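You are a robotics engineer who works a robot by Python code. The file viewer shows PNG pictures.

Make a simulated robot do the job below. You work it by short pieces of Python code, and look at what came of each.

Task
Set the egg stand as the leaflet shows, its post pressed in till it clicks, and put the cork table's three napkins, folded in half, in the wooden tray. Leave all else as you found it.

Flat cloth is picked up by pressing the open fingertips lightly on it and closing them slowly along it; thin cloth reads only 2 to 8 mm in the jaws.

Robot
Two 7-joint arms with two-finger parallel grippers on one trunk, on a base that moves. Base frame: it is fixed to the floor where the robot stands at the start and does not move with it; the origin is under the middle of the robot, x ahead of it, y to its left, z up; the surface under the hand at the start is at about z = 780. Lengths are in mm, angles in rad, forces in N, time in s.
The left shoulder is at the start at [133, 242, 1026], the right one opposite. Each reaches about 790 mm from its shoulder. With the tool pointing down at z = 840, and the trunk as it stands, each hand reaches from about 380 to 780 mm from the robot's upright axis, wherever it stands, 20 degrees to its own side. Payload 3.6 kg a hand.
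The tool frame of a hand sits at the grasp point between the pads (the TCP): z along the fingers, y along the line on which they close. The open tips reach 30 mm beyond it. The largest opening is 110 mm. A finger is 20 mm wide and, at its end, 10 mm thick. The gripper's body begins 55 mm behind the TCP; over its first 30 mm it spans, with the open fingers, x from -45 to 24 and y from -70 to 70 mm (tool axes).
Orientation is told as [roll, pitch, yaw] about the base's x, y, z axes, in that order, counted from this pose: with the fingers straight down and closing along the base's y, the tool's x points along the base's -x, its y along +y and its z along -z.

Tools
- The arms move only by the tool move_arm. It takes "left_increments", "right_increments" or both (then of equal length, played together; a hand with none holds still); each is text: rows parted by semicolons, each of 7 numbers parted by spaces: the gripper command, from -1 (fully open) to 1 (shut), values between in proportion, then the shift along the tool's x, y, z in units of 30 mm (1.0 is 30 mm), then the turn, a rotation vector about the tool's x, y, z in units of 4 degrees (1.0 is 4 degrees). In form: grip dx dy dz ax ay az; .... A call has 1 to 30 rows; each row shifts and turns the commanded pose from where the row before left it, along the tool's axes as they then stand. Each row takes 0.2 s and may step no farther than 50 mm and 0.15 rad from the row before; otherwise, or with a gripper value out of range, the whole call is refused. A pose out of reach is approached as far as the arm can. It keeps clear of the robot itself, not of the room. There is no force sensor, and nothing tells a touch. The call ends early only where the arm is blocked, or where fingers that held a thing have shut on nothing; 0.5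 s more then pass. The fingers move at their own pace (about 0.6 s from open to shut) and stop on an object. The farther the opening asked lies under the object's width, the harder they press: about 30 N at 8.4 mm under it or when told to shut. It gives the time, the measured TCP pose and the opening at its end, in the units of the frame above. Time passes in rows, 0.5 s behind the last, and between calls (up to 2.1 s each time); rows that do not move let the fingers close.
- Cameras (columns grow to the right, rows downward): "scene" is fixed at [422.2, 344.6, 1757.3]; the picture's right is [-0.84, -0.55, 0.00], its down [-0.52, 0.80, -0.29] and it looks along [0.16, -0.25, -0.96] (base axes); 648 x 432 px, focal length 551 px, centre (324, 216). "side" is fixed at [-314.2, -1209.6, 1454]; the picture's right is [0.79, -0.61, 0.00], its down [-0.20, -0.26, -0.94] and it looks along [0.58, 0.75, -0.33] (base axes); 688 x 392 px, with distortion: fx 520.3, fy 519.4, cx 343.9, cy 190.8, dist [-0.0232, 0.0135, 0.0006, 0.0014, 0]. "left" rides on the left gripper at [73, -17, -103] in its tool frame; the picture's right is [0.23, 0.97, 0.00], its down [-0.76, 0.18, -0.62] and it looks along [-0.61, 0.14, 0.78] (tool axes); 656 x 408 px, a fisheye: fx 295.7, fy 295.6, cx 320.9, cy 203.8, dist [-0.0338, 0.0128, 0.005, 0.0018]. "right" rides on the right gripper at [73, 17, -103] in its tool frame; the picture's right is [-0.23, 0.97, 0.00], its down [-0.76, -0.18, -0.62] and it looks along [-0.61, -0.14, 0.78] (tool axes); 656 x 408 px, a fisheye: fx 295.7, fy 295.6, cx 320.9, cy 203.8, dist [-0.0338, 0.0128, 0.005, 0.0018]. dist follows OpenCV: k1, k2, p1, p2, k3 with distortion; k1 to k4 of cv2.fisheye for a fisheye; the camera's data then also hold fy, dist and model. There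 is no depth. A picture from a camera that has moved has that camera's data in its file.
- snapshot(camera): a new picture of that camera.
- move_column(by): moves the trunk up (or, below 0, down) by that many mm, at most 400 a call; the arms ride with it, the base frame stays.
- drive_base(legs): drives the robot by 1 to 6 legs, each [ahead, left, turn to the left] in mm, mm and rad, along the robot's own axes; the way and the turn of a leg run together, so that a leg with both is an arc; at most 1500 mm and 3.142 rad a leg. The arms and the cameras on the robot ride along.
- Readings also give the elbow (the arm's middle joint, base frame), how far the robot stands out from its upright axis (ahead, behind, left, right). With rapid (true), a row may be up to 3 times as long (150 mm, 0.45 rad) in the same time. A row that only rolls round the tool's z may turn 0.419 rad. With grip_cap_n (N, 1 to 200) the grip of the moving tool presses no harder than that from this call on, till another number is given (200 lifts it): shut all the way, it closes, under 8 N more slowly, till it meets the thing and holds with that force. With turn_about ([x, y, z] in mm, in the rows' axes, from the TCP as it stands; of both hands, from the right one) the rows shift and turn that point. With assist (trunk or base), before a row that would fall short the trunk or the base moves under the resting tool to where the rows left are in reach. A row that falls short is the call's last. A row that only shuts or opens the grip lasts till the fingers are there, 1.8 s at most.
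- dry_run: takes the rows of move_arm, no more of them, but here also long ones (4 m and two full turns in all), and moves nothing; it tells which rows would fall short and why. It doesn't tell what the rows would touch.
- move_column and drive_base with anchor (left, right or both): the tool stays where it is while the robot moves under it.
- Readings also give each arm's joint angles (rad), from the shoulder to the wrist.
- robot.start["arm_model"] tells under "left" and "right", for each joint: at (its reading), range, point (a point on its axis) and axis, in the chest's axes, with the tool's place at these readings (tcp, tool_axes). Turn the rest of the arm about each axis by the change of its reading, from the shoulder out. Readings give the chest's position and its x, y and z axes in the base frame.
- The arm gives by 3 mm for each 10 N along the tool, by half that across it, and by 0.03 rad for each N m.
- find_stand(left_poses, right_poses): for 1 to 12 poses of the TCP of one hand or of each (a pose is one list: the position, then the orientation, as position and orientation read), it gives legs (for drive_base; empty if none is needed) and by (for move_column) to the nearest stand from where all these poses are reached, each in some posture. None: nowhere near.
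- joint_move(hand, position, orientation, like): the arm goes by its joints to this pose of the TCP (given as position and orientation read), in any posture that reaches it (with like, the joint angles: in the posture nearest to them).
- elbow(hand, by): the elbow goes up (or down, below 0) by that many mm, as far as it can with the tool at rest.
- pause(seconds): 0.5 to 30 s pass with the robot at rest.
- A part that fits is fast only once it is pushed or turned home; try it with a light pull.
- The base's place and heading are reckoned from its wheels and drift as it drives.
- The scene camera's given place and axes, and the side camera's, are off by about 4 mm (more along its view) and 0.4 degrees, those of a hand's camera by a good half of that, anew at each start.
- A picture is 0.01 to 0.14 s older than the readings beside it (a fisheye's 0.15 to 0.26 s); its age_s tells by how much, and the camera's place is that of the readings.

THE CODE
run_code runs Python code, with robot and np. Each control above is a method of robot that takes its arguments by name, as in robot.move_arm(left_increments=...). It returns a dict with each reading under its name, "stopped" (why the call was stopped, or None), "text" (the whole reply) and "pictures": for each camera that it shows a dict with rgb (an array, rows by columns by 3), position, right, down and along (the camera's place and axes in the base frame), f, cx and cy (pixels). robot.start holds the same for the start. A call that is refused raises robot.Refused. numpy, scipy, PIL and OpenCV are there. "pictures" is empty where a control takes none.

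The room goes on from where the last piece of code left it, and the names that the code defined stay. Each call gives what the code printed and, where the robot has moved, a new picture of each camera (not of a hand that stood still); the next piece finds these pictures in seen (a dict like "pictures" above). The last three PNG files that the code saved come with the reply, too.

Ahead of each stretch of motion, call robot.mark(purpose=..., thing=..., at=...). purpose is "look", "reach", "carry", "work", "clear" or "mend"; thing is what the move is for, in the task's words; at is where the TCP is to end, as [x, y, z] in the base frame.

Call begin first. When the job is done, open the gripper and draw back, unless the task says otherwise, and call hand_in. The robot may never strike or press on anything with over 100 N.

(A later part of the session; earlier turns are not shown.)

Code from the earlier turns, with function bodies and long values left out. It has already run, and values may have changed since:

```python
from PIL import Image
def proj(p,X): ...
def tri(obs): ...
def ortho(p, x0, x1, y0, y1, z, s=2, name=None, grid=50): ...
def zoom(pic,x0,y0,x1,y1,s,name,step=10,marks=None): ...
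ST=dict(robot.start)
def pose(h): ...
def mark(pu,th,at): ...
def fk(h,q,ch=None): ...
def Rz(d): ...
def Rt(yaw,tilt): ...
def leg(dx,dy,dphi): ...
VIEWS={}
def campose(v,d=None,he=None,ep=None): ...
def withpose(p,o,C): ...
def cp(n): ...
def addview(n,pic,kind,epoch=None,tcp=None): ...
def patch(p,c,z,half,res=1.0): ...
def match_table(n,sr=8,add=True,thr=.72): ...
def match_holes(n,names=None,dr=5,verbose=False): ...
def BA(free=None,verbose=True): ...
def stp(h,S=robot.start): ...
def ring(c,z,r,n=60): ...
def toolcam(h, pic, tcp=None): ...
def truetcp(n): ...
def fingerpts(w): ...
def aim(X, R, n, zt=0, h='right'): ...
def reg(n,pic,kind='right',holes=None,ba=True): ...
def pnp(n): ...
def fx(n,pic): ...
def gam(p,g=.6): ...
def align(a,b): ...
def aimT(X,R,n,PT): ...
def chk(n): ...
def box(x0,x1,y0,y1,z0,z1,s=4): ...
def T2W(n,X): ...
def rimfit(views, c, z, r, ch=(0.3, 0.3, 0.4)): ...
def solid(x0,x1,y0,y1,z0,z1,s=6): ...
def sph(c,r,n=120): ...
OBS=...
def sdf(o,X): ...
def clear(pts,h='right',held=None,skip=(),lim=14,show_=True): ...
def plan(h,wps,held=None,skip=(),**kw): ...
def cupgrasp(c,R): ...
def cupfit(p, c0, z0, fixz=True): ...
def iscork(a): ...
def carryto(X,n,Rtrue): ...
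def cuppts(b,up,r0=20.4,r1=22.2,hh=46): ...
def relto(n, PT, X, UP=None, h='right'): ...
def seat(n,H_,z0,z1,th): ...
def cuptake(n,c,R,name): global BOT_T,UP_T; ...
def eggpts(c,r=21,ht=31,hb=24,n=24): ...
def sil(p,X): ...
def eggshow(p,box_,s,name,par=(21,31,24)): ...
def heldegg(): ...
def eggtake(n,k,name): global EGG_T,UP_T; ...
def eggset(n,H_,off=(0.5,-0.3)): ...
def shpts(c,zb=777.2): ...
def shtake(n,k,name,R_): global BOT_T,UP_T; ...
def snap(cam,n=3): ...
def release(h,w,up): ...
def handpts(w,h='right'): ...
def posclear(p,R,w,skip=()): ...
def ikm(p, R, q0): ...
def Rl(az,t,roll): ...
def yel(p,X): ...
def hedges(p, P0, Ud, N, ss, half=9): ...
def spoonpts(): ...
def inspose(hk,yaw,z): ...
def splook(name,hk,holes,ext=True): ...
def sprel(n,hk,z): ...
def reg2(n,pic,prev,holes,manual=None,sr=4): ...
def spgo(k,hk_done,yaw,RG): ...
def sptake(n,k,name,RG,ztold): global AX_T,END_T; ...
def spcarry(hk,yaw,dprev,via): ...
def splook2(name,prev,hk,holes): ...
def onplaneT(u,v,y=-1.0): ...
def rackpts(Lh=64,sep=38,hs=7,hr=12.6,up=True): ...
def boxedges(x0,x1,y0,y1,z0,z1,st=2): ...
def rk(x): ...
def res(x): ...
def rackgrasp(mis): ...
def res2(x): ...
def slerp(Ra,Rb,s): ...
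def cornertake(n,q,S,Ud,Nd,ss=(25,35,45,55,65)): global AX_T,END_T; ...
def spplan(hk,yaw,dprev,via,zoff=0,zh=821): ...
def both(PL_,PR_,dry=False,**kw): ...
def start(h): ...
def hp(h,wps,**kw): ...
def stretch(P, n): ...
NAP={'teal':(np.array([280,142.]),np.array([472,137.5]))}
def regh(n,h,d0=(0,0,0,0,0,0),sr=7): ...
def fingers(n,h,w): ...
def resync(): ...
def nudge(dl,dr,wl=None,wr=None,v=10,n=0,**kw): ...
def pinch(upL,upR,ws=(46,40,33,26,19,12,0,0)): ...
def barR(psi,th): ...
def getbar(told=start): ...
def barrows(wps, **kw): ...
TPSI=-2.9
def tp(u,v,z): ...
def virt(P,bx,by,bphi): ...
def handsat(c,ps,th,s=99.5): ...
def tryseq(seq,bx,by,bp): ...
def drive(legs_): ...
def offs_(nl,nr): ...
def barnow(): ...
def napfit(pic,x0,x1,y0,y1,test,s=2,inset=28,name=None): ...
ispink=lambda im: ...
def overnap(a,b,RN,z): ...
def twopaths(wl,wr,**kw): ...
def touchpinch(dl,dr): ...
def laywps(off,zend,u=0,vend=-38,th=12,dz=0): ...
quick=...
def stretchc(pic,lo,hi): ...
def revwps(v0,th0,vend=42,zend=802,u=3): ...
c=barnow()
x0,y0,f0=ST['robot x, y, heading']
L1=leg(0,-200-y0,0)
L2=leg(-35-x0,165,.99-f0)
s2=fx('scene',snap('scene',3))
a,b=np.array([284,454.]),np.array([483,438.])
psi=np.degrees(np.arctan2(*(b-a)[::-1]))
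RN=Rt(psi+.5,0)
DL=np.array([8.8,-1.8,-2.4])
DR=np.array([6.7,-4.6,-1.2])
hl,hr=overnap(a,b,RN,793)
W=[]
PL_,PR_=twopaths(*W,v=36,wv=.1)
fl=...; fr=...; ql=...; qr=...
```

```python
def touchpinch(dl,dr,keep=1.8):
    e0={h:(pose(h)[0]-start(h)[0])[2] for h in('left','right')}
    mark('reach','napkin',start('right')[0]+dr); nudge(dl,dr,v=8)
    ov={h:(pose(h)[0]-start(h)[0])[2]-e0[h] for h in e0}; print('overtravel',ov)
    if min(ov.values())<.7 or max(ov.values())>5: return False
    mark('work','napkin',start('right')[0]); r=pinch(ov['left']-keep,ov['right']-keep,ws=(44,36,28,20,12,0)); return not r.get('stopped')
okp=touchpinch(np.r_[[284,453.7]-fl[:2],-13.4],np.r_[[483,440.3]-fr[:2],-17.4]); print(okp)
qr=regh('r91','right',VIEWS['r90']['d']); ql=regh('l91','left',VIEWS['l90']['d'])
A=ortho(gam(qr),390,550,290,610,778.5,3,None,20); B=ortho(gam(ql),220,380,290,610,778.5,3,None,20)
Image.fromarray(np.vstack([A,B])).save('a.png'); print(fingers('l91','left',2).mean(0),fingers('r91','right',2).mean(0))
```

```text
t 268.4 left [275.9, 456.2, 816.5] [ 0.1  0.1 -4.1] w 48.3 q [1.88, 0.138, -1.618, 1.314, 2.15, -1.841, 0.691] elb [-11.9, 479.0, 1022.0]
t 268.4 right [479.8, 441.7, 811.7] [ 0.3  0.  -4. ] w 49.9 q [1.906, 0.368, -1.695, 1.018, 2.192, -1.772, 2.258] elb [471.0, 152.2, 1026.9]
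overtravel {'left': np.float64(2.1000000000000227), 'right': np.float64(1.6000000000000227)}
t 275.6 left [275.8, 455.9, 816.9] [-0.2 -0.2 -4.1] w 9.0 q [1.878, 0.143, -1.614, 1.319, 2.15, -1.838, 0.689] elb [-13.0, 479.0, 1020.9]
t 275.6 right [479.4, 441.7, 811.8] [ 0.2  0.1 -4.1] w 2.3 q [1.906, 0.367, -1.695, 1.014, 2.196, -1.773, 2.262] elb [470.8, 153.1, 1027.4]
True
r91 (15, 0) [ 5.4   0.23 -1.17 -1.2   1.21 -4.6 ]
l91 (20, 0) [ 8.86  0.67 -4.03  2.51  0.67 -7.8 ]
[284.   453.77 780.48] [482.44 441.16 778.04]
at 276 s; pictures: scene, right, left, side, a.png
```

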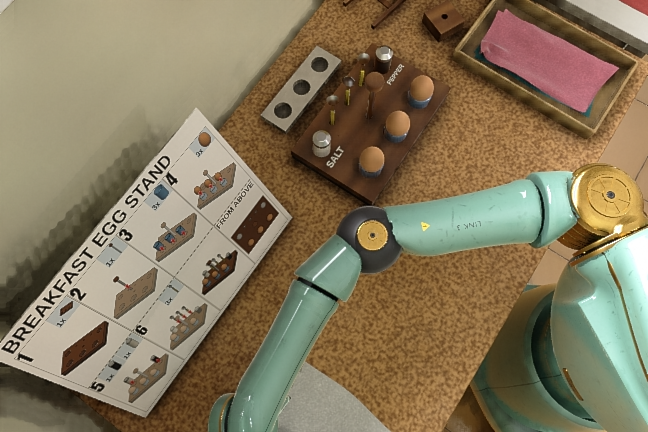

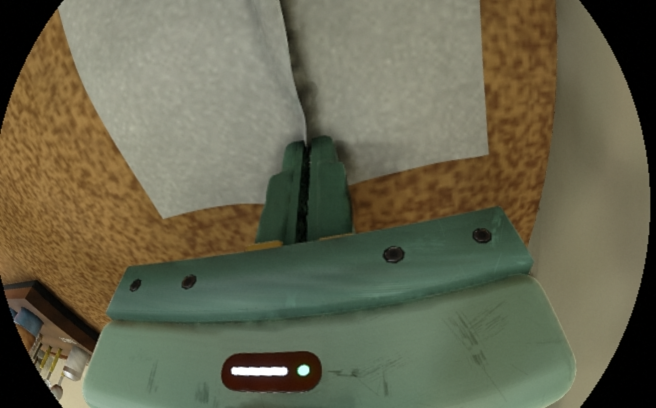

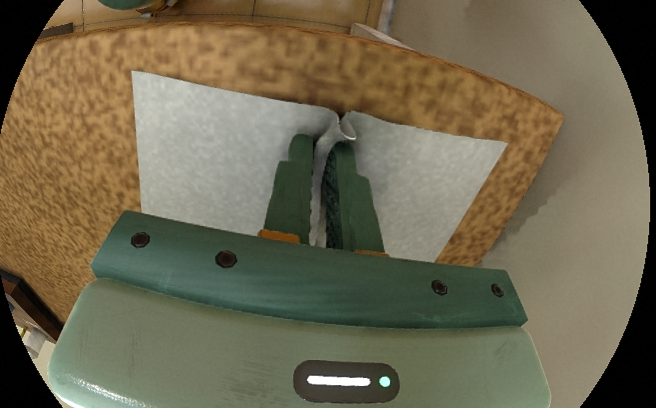

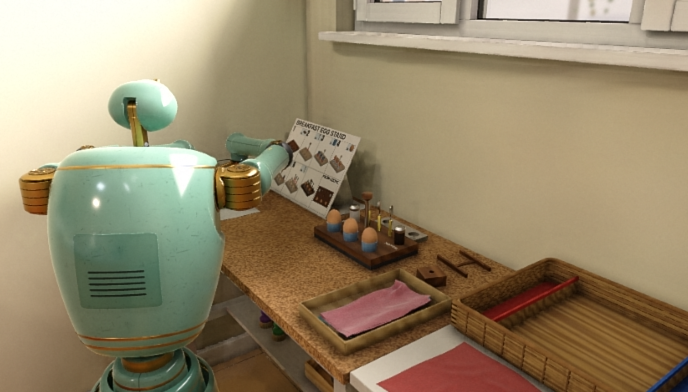

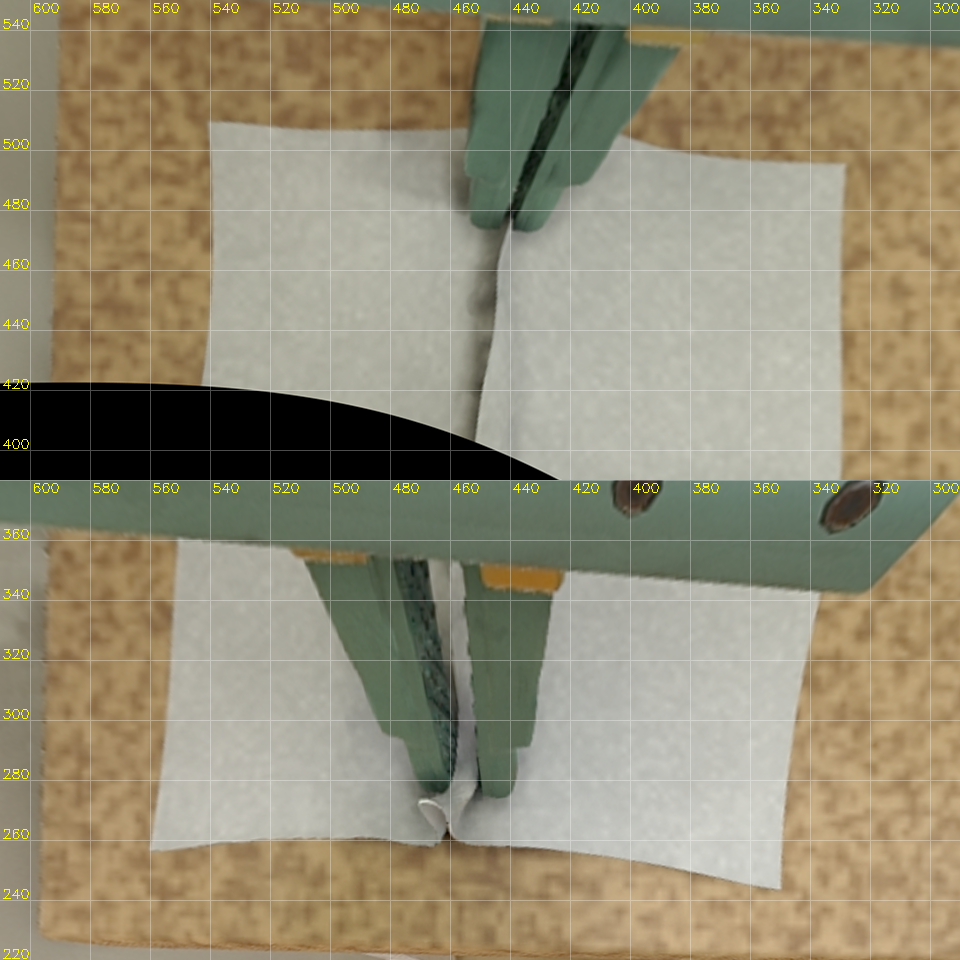

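```python
r=pinch(2.2,1.5,ws=(0,0))
if max(ST['left_width'],ST['right_width'])<6 and min(ST['left_width'],ST['right_width'])>1:
    c=barnow(); tl,tr=getbar(); ps=np.degrees(np.arctan2(*(tr-tl)[1::-1]))
    # carry pose: what will be the start of the lay-down after the drive back
    x0,y0,f0=ST['robot x, y, heading']; dphi=np.degrees(f0-.585)
    cc=Rz(dphi)@(np.array([368,-285,0])-[-100,-542,0])+[x0,y0,0]; cc[2]=925; print(cc,dphi)
    PL_,PR_=barrows([dict(p=c+[0,0,25],v=14),dict(p=c+[-2,-2,108],v=24),dict(p=cc,R=barR(TPSI+dphi,0),v=28),dict(n=1)],wv=.08)
    clear(PL_,'left'); clear(PR_,'right')
    if both(PL_,PR_,dry=True):
        mark('carry','napkin',PR_[-1][0]); r=both(PL_,PR_)
        qr=snap('right',3); ql=snap('left',3); zoom(gam(qr),220,0,400,200,5,'a.png',10); zoom(gam(ql),270,20,390,170,7,'b.png',10)
```

```text
t 276.2 left [275.6, 457.0, 817.7] [-0.1 -0.1 -4.1] w 8.7 q [1.881, 0.143, -1.614, 1.319, 2.152, -1.841, 0.689] elb [-13.0, 480.0, 1022.1]
t 276.2 right [479.4, 441.7, 811.9] [ 0.1  0.1 -4.1] w 2.3 q [1.906, 0.368, -1.695, 1.016, 2.197, -1.775, 2.264] elb [470.8, 153.1, 1027.4]
at 276 s; pictures: scene, side
```

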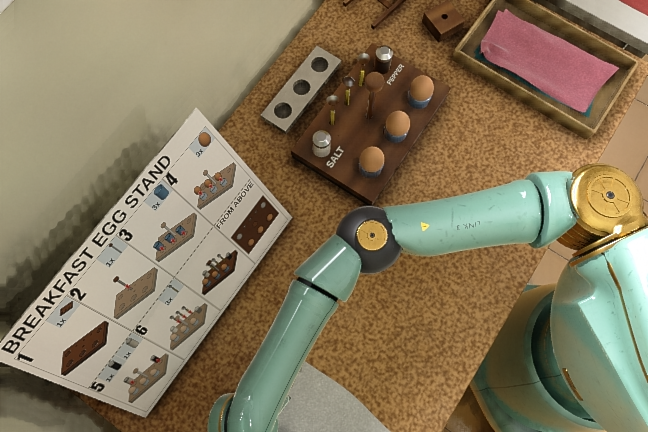

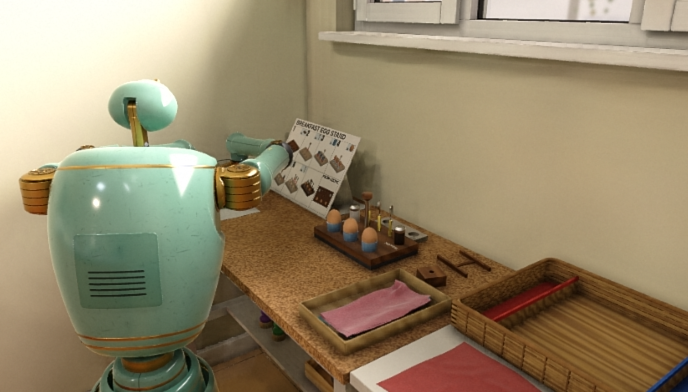

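```python
ql=snap('left',5); zoom(ql,290,95,380,250,8,'a.png',10); resync()
```

```text
left measured-commanded [-0.09  0.77  0.8 ]
right measured-commanded [-1.05 -0.12  1.2 ]
at 276 s; pictures: a.png
```

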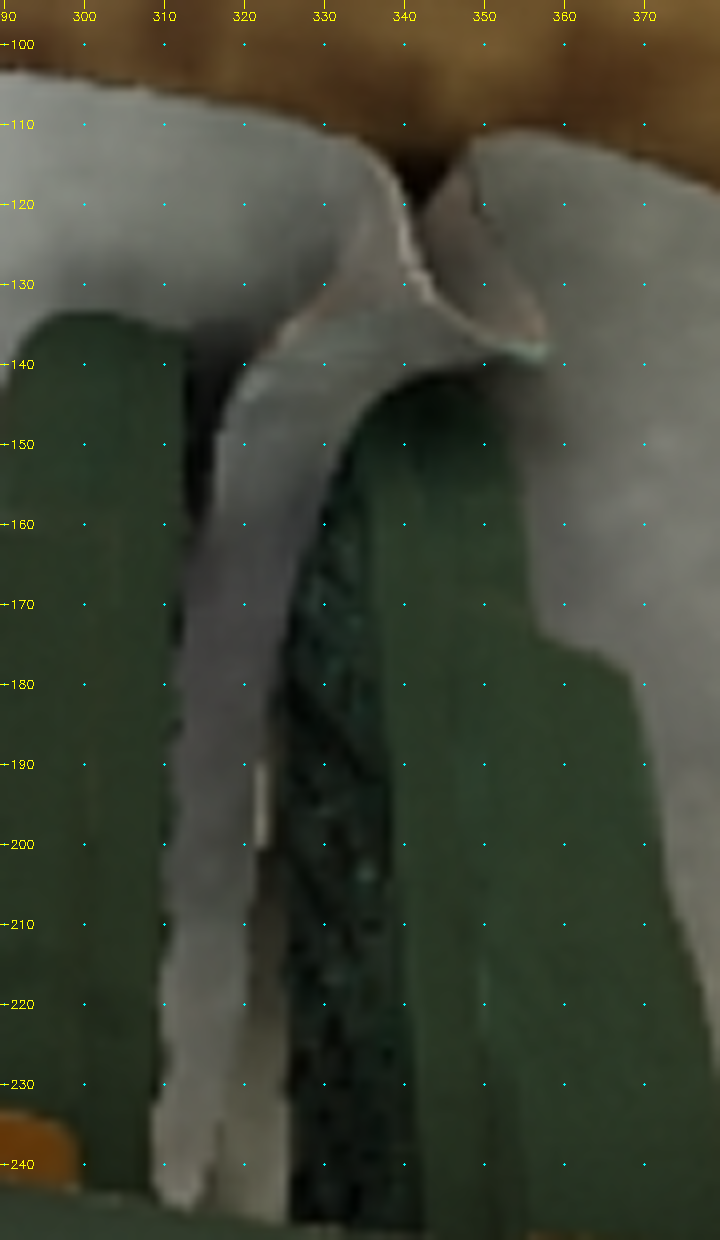

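```python
c=barnow(); tl,tr=getbar(); ps=np.degrees(np.arctan2(*(tr-tl)[1::-1]))
x0,y0,f0=ST['robot x, y, heading']; dphi=np.degrees(f0-.585)
cc=Rz(dphi)@(np.array([368,-285,0])-[-100,-542,0])+[x0,y0,0]; cc[2]=925; print(cc,dphi)
PL_,PR_=barrows([dict(p=c+[0,0,28],v=10),dict(n=.5)])
mark('carry','napkin',cc+[90,35,32]); r=both(PL_,PR_)
ql=snap('left',3); zoom(ql,250,40,420,230,6,'a.png',10)
```

```text
[291.42 386.2  925.  ] 23.605861159389917
t 277.5 left [275.5, 457.3, 845.5] [-0.1 -0.1 -4.1] w 8.3 q [1.936, 0.145, -1.604, 1.321, 2.222, -1.885, 0.71] elb [-14.1, 480.1, 1039.9]
t 277.5 right [480.1, 442.0, 839.3] [ 0.1  0.1 -4.2] w 2.3 q [1.955, 0.37, -1.688, 1.019, 2.25, -1.836, 2.293] elb [471.1, 152.1, 1042.0]
at 278 s; pictures: scene, right, left, side, a.png
```

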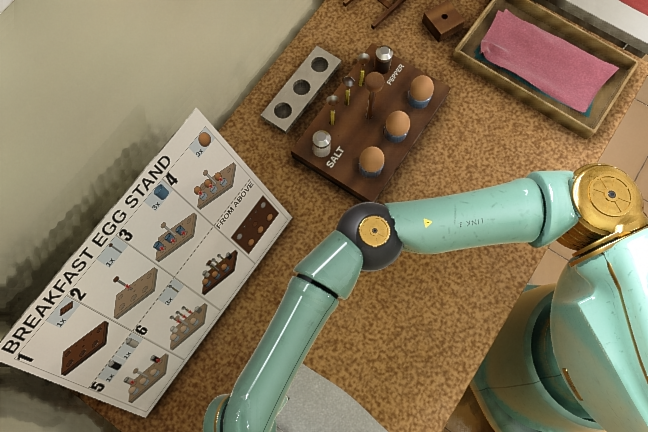

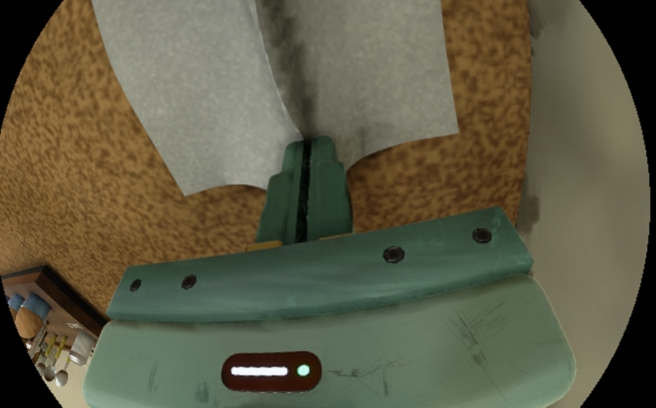

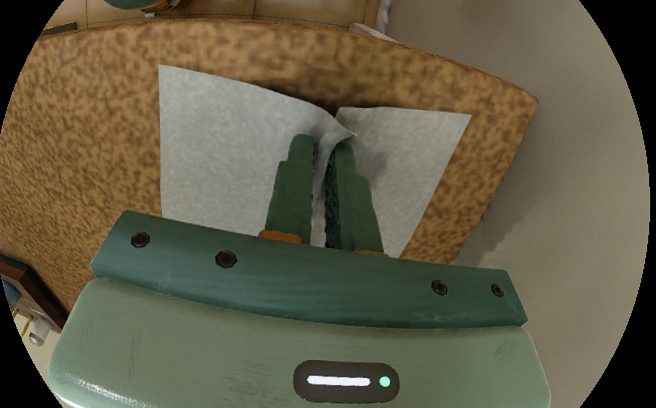

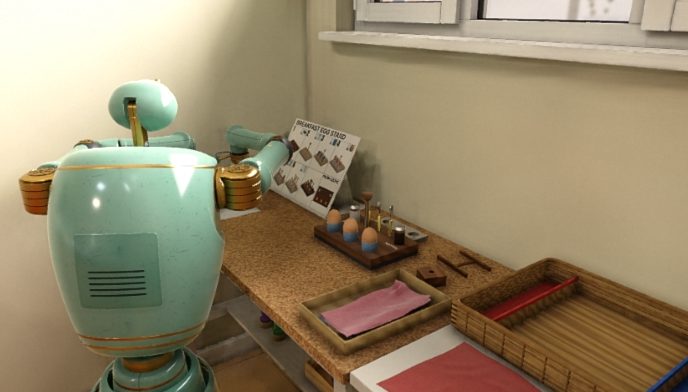

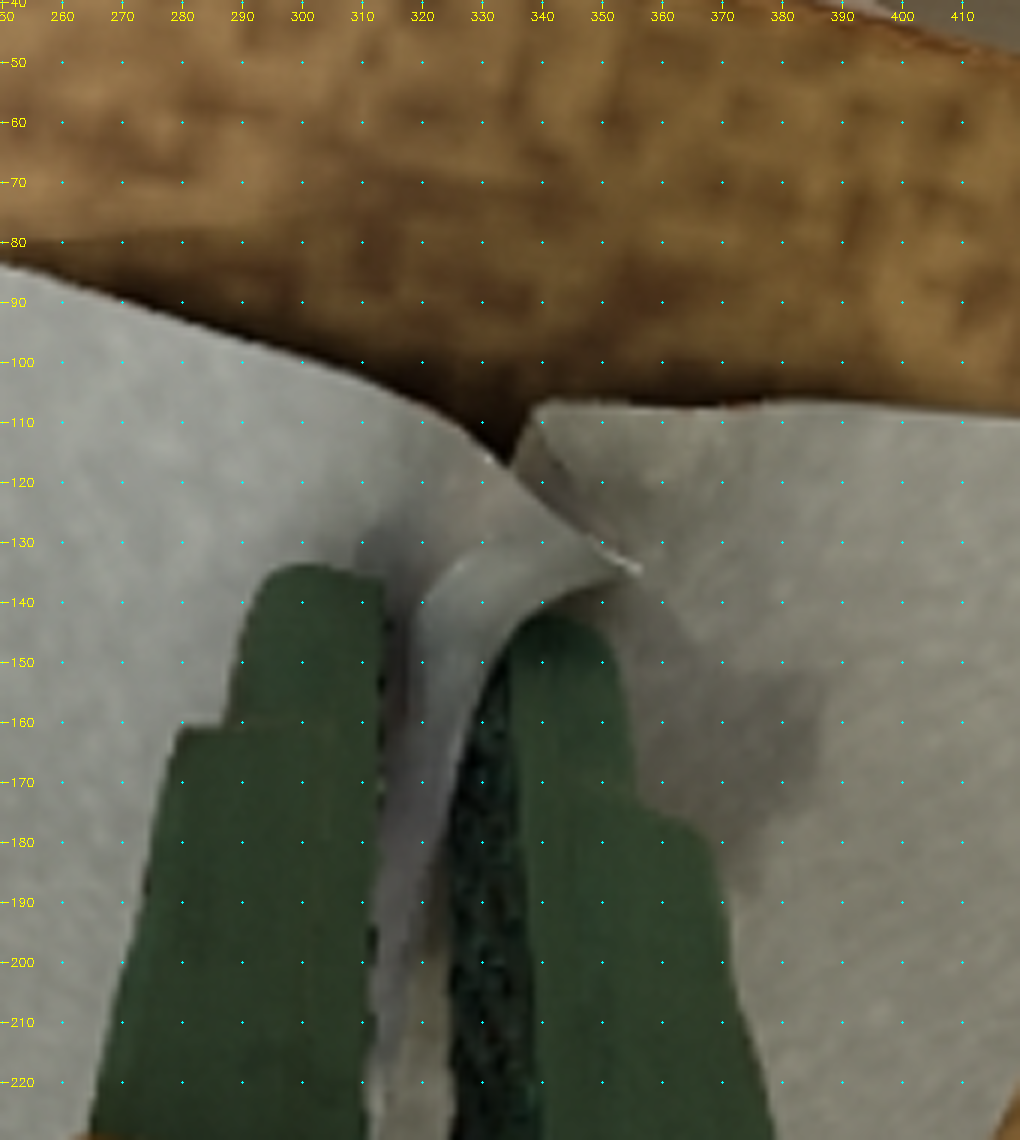

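```python
c=barnow()
PL_,PR_=barrows([dict(p=c+[-2,-2,80],v=22),dict(p=cc,R=barR(TPSI+dphi,0),v=26),dict(n=1)],wv=.08)
clear(PL_,'left'); clear(PR_,'right')
if both(PL_,PR_,dry=True):
    r=both(PL_,PR_)
    qr=snap('right',3); ql=snap('left',3); zoom(qr,220,0,400,200,5,'a.png',10); zoom(ql,270,20,390,170,7,'b.png',10)
    s2=fx('scene',snap('scene',3))
```

```text
clear: {}
clear: {}
12 every row is in reach
t 280.5 left [195.3, 350.9, 961.0] [-0.1  0.3 20.7] w 2.5 q [2.358, 0.274, -1.662, 1.833, 2.583, -1.813, 1.456] elb [-67.3, 472.1, 1160.0]
t 280.5 right [386.8, 423.0, 954.9] [ 0.   0.1 20.5] w 2.3 q [2.173, 0.36, -1.621, 1.297, 2.513, -2.079, 2.288] elb [462.9, 146.0, 1106.0]
at 281 s; pictures: scene, right, left, side, a.png, b.png
```

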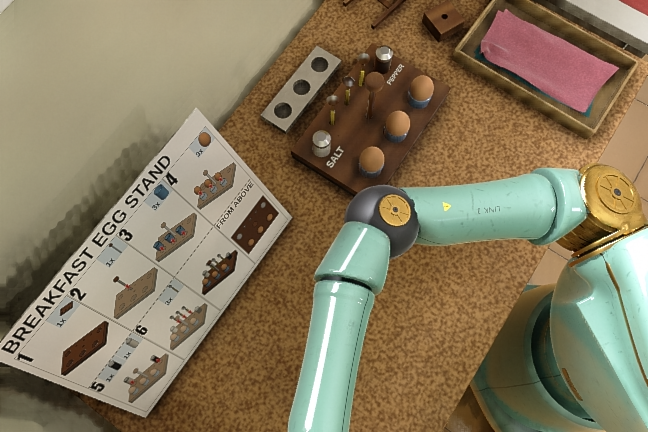

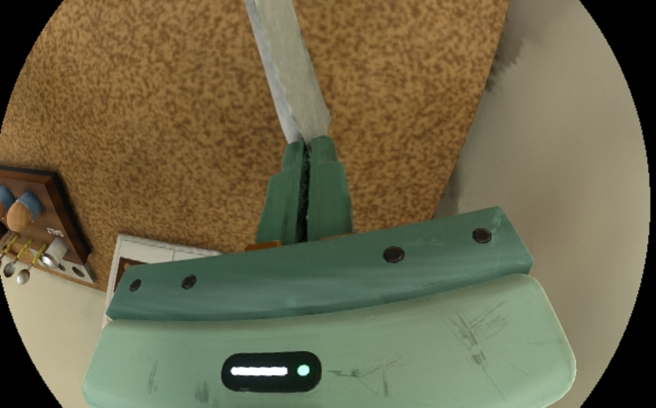

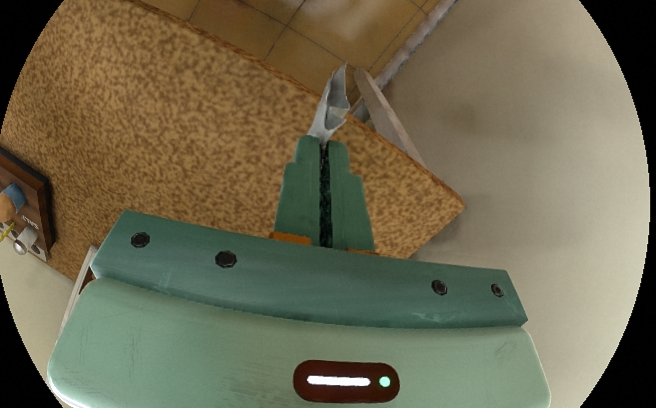

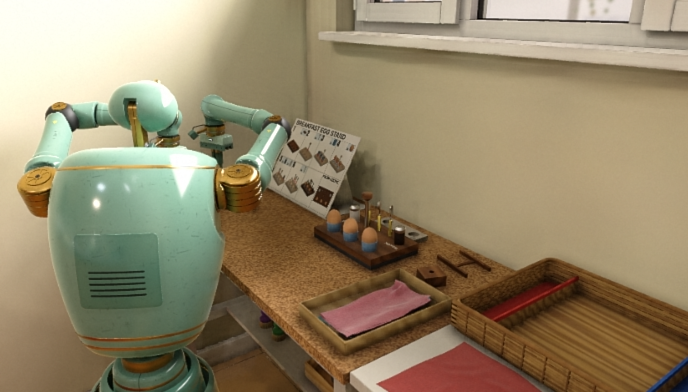

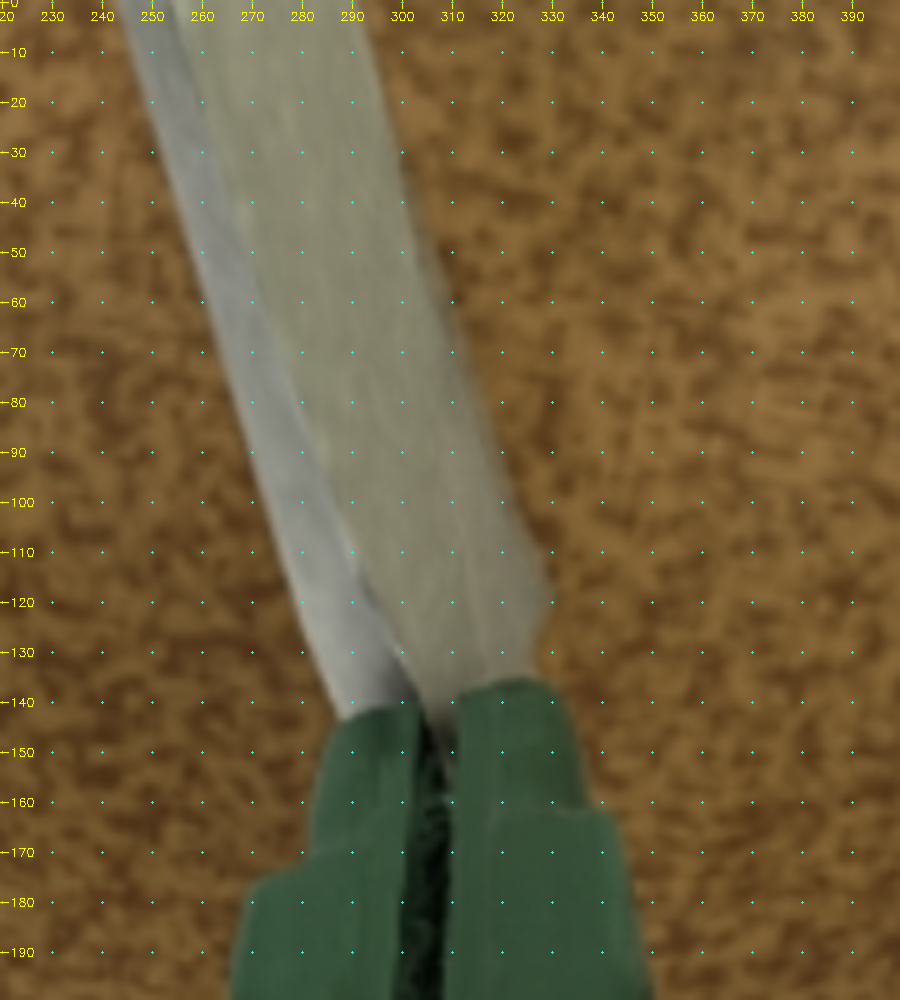

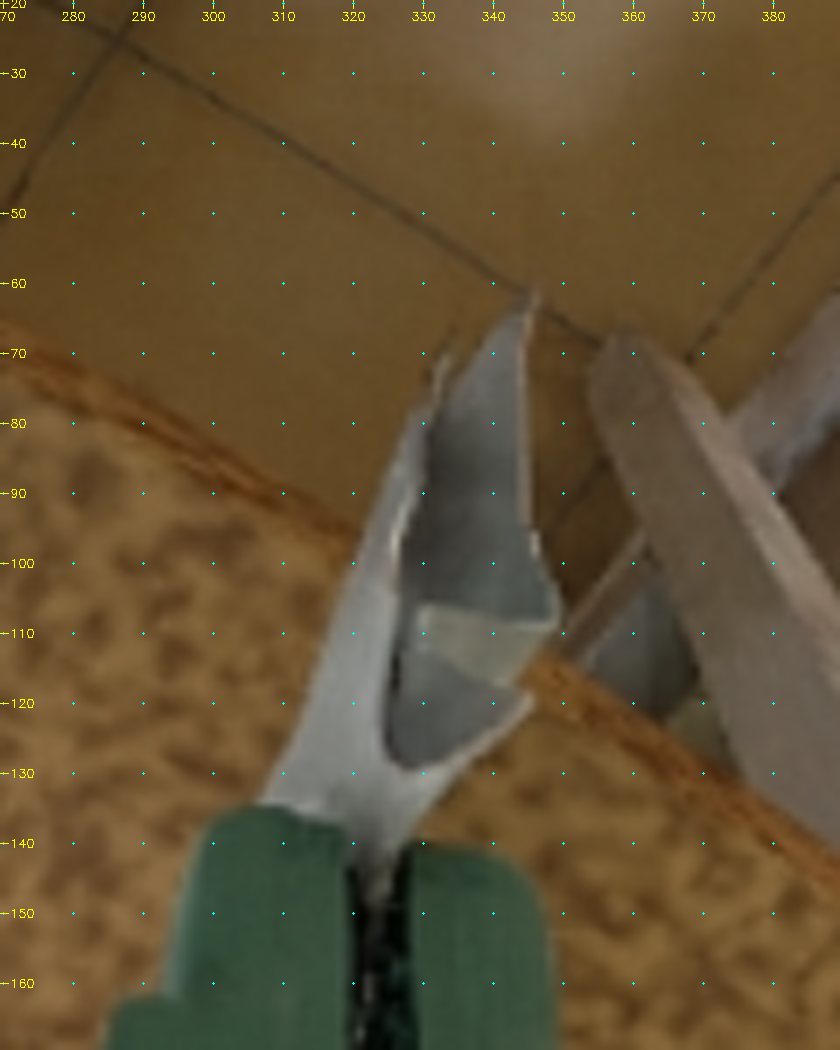

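```python
x0,y0,f0=ST['robot x, y, heading']
L1=leg(-102-x0,-200-y0,.587-f0); d2=Rz(-np.degrees(.587))[:2,:2]@[0,-345]; L2=[float(d2[0]),float(d2[1]),0.]
mark('carry','napkin',[467,-292,955]); r=drive([L1,L2])
qr=regh('r92','right',(0,0,-1,0,0,0),sr=14); ql=regh('l92','left',(3,0,-2,0,0,0),sr=14)
s2=fx('scene',snap('scene',3)); zoom(gam(s2),430,0,648,200,5,'a.png',20,marks=proj(s2,np.r_[fingers('r92','right',2),fingers('l92','left',2)]))
OFF=offs_('l92','r92'); print(OFF,fingers('r92','right',2).mean(0),fingers('l92','left',2).mean(0))
```

```text
None [-109.3, -545.7, 0.582] 284.9
t 284.9 left [260.8, -285.9, 961.1] [ 0.   0.3 -2.9] w 2.5 q [2.358, 0.274, -1.662, 1.833, 2.583, -1.813, 1.454] elb [69.0, -68.9, 1159.8]
t 284.9 right [465.0, -296.5, 955.3] [ 0.   0.1 -3.1] w 2.3 q [2.171, 0.36, -1.621, 1.297, 2.513, -2.077, 2.288] elb [424.9, -581.1, 1106.0]
r92 (76, 0) [ 0.85  3.43 -1.71 -4.52  0.36 -1.05]
l92 (32, 0) [ 3.22  3.24 -2.3   1.97 -2.16 -6.37]
[-0.61 -1.47  2.1 ] [ 463.53 -294.09  921.  ] [ 263.27 -285.35  926.4 ]
at 286 s; pictures: scene, right, left, side, a.png
```

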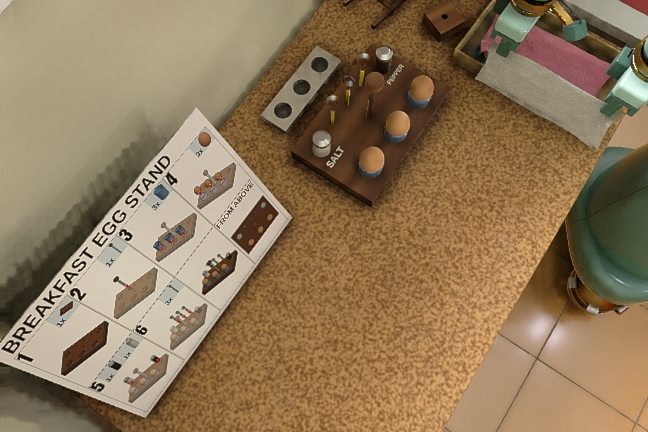

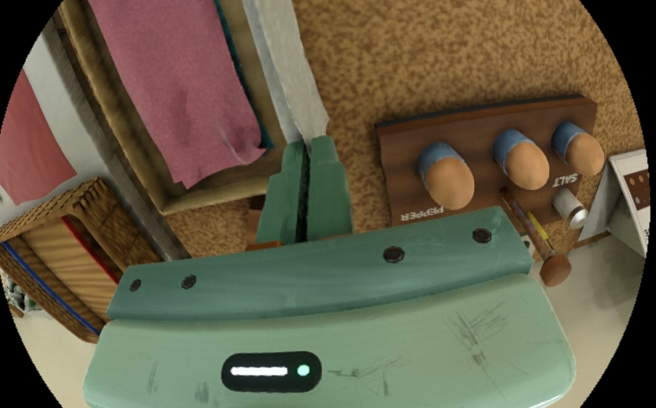

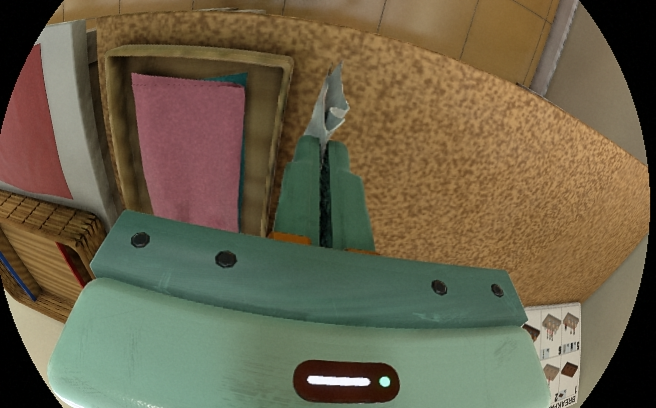

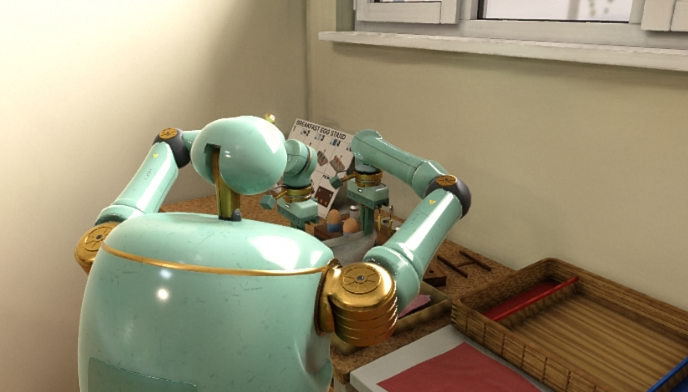

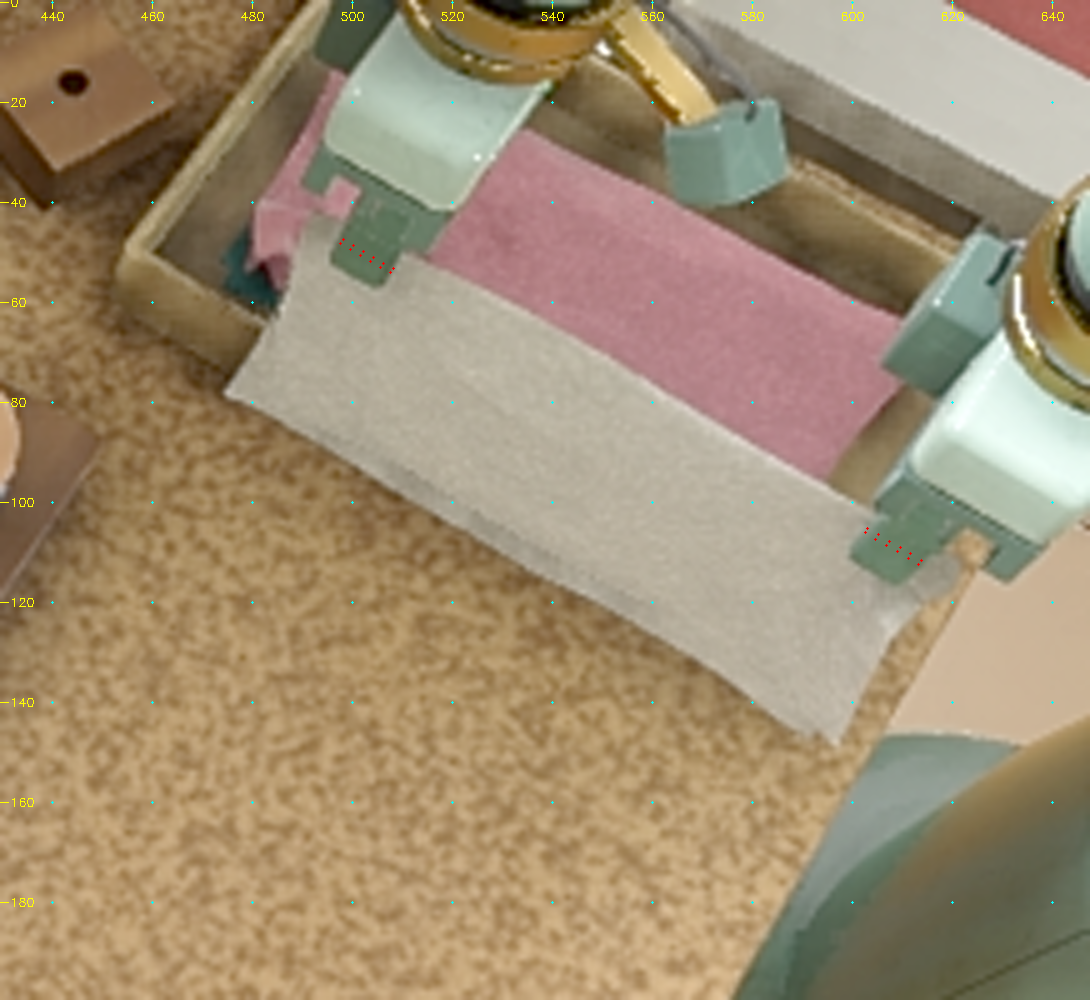

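```python
zoom(gam(qr),150,120,290,210,8,'a.png',10); zoom(gam(ql),115,55,265,130,8,'b.png',10)
for th in (12,10,8,6):
    W=[(122,905,0,26),(88,888,.3,22),(45,862,.65,22),(5,838,.9,20),(-22,823,1,16),(-42,811,1,10)]
    WG=[dict(p=tp(1,v,z)+OFF,R=barR(TPSI,t*th),v=s) for v,z,t,s in W]
    PL_,PR_=barrows(WG+[dict(n=1)],v=35)
    ok=both(PL_+[(PL_[-1][0]+[0,-5,5],PL_[-1][1],40)],PR_+[(PR_[-1][0]+[0,-5,5],PR_[-1][1],40)],dry=True)
    if ok: break
print(th)
print(tri([(s2,498,10),(qr,187,187)]),tri([(s2,506,8.5),(qr,171,181)]),tri([(s2,618.5,68),(ql,131,73)]),tri([(s2,481,41),(qr,243,164)]))
```

```text
16 every row is in reach
12
(array([ 522.83, -467.46,  799.64]), [0.4, 0.4]) (array([ 511.63, -487.76,  792.36]), [1.0, 1.0]) (array([ 259.65, -475.21,  800.98]), [0.3, 0.3]) (array([ 518.99, -391.54,  791.04]), [1.3, 1.3])
at 286 s; pictures: scene, side, a.png, b.png
```

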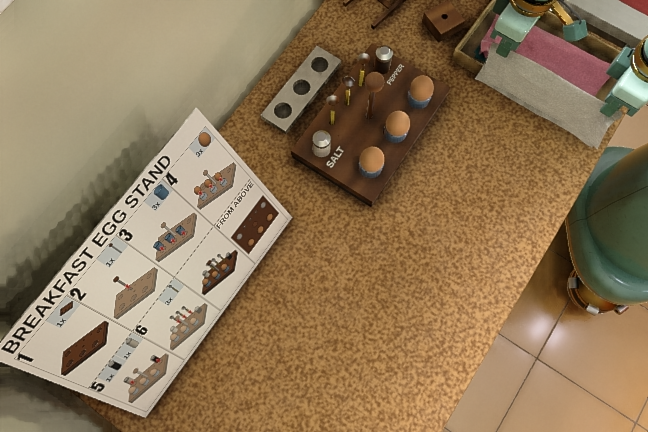

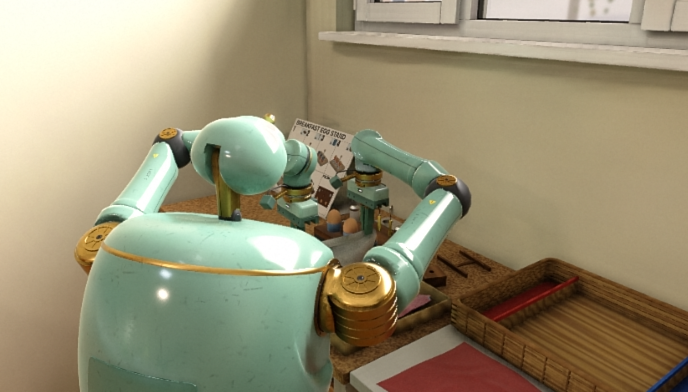

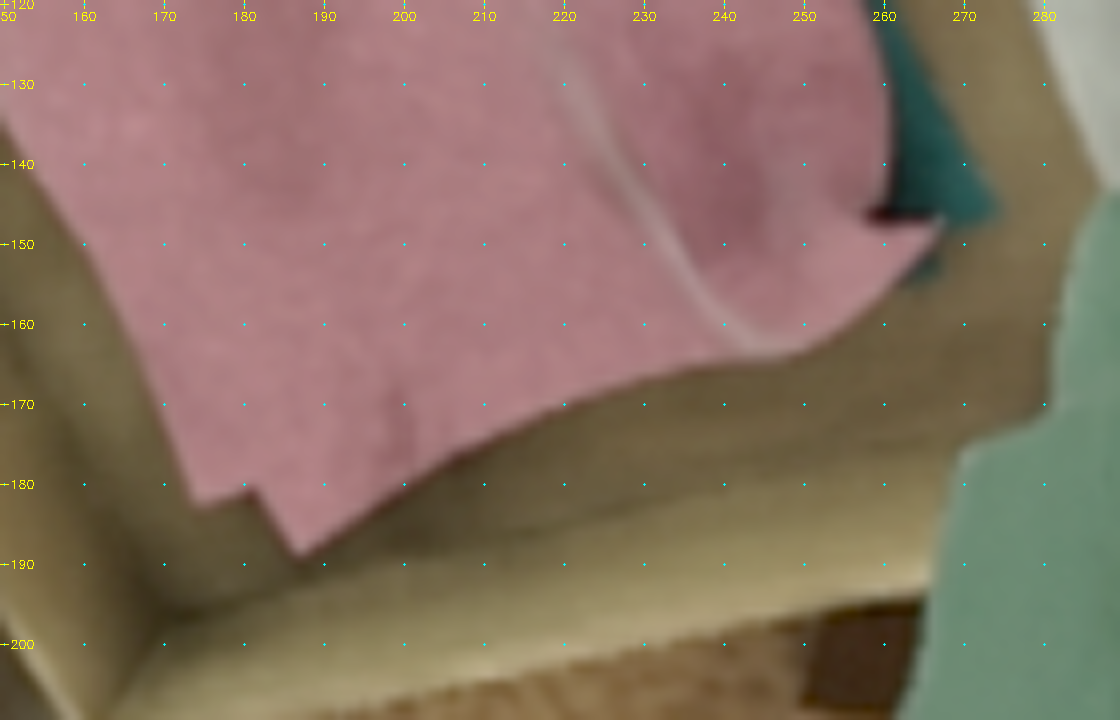

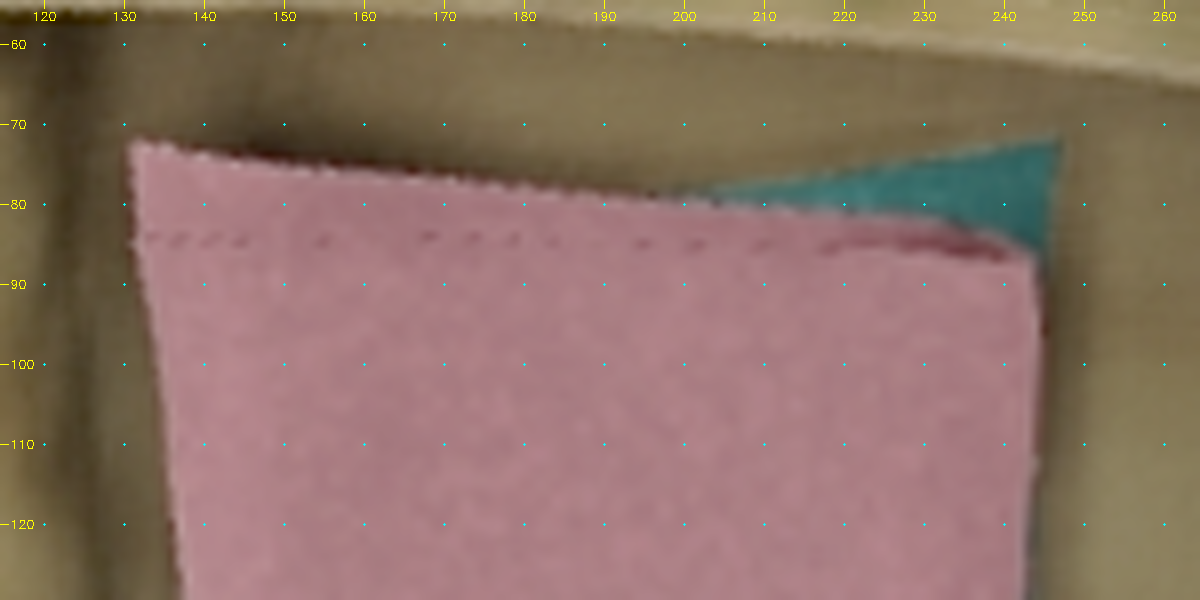

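```python
mark('carry','napkin',PR_[-1][0]); r=both(PL_,PR_)
qr=quick('r93','right','r92'); ql=quick('l93','left','l92'); s2=fx('scene',snap('scene',3))
A=ortho(gam(qr,),400,560,-520,-310,799,4,None,20); B=ortho(gam(ql),225,385,-520,-310,799,4,None,20)
Image.fromarray(np.vstack([A,B])).save('a.png'); zoom(s2,440,0,648,160,6,'b.png',20)
print(fingers('r93','right',2).mean(0),fingers('l93','left',2).mean(0))
```

```text
t 289.5 left [288.7, -459.9, 848.0] [12.   0.4 -2.8] w 2.5 q [2.285, -0.408, -1.813, 1.51, 2.414, -1.696, 1.702] elb [167.0, -251.9, 1123.1]
t 289.5 right [492.5, -468.8, 841.8] [11.8  0.3 -2.9] w 2.3 q [1.841, 1.063, -1.492, 1.927, 2.086, -1.682, 2.007] elb [426.9, -790.0, 1018.1]
[ 491.28 -459.71  807.96] [ 291.49 -452.54  813.44]
at 290 s; pictures: scene, right, left, side, a.png, b.png
```

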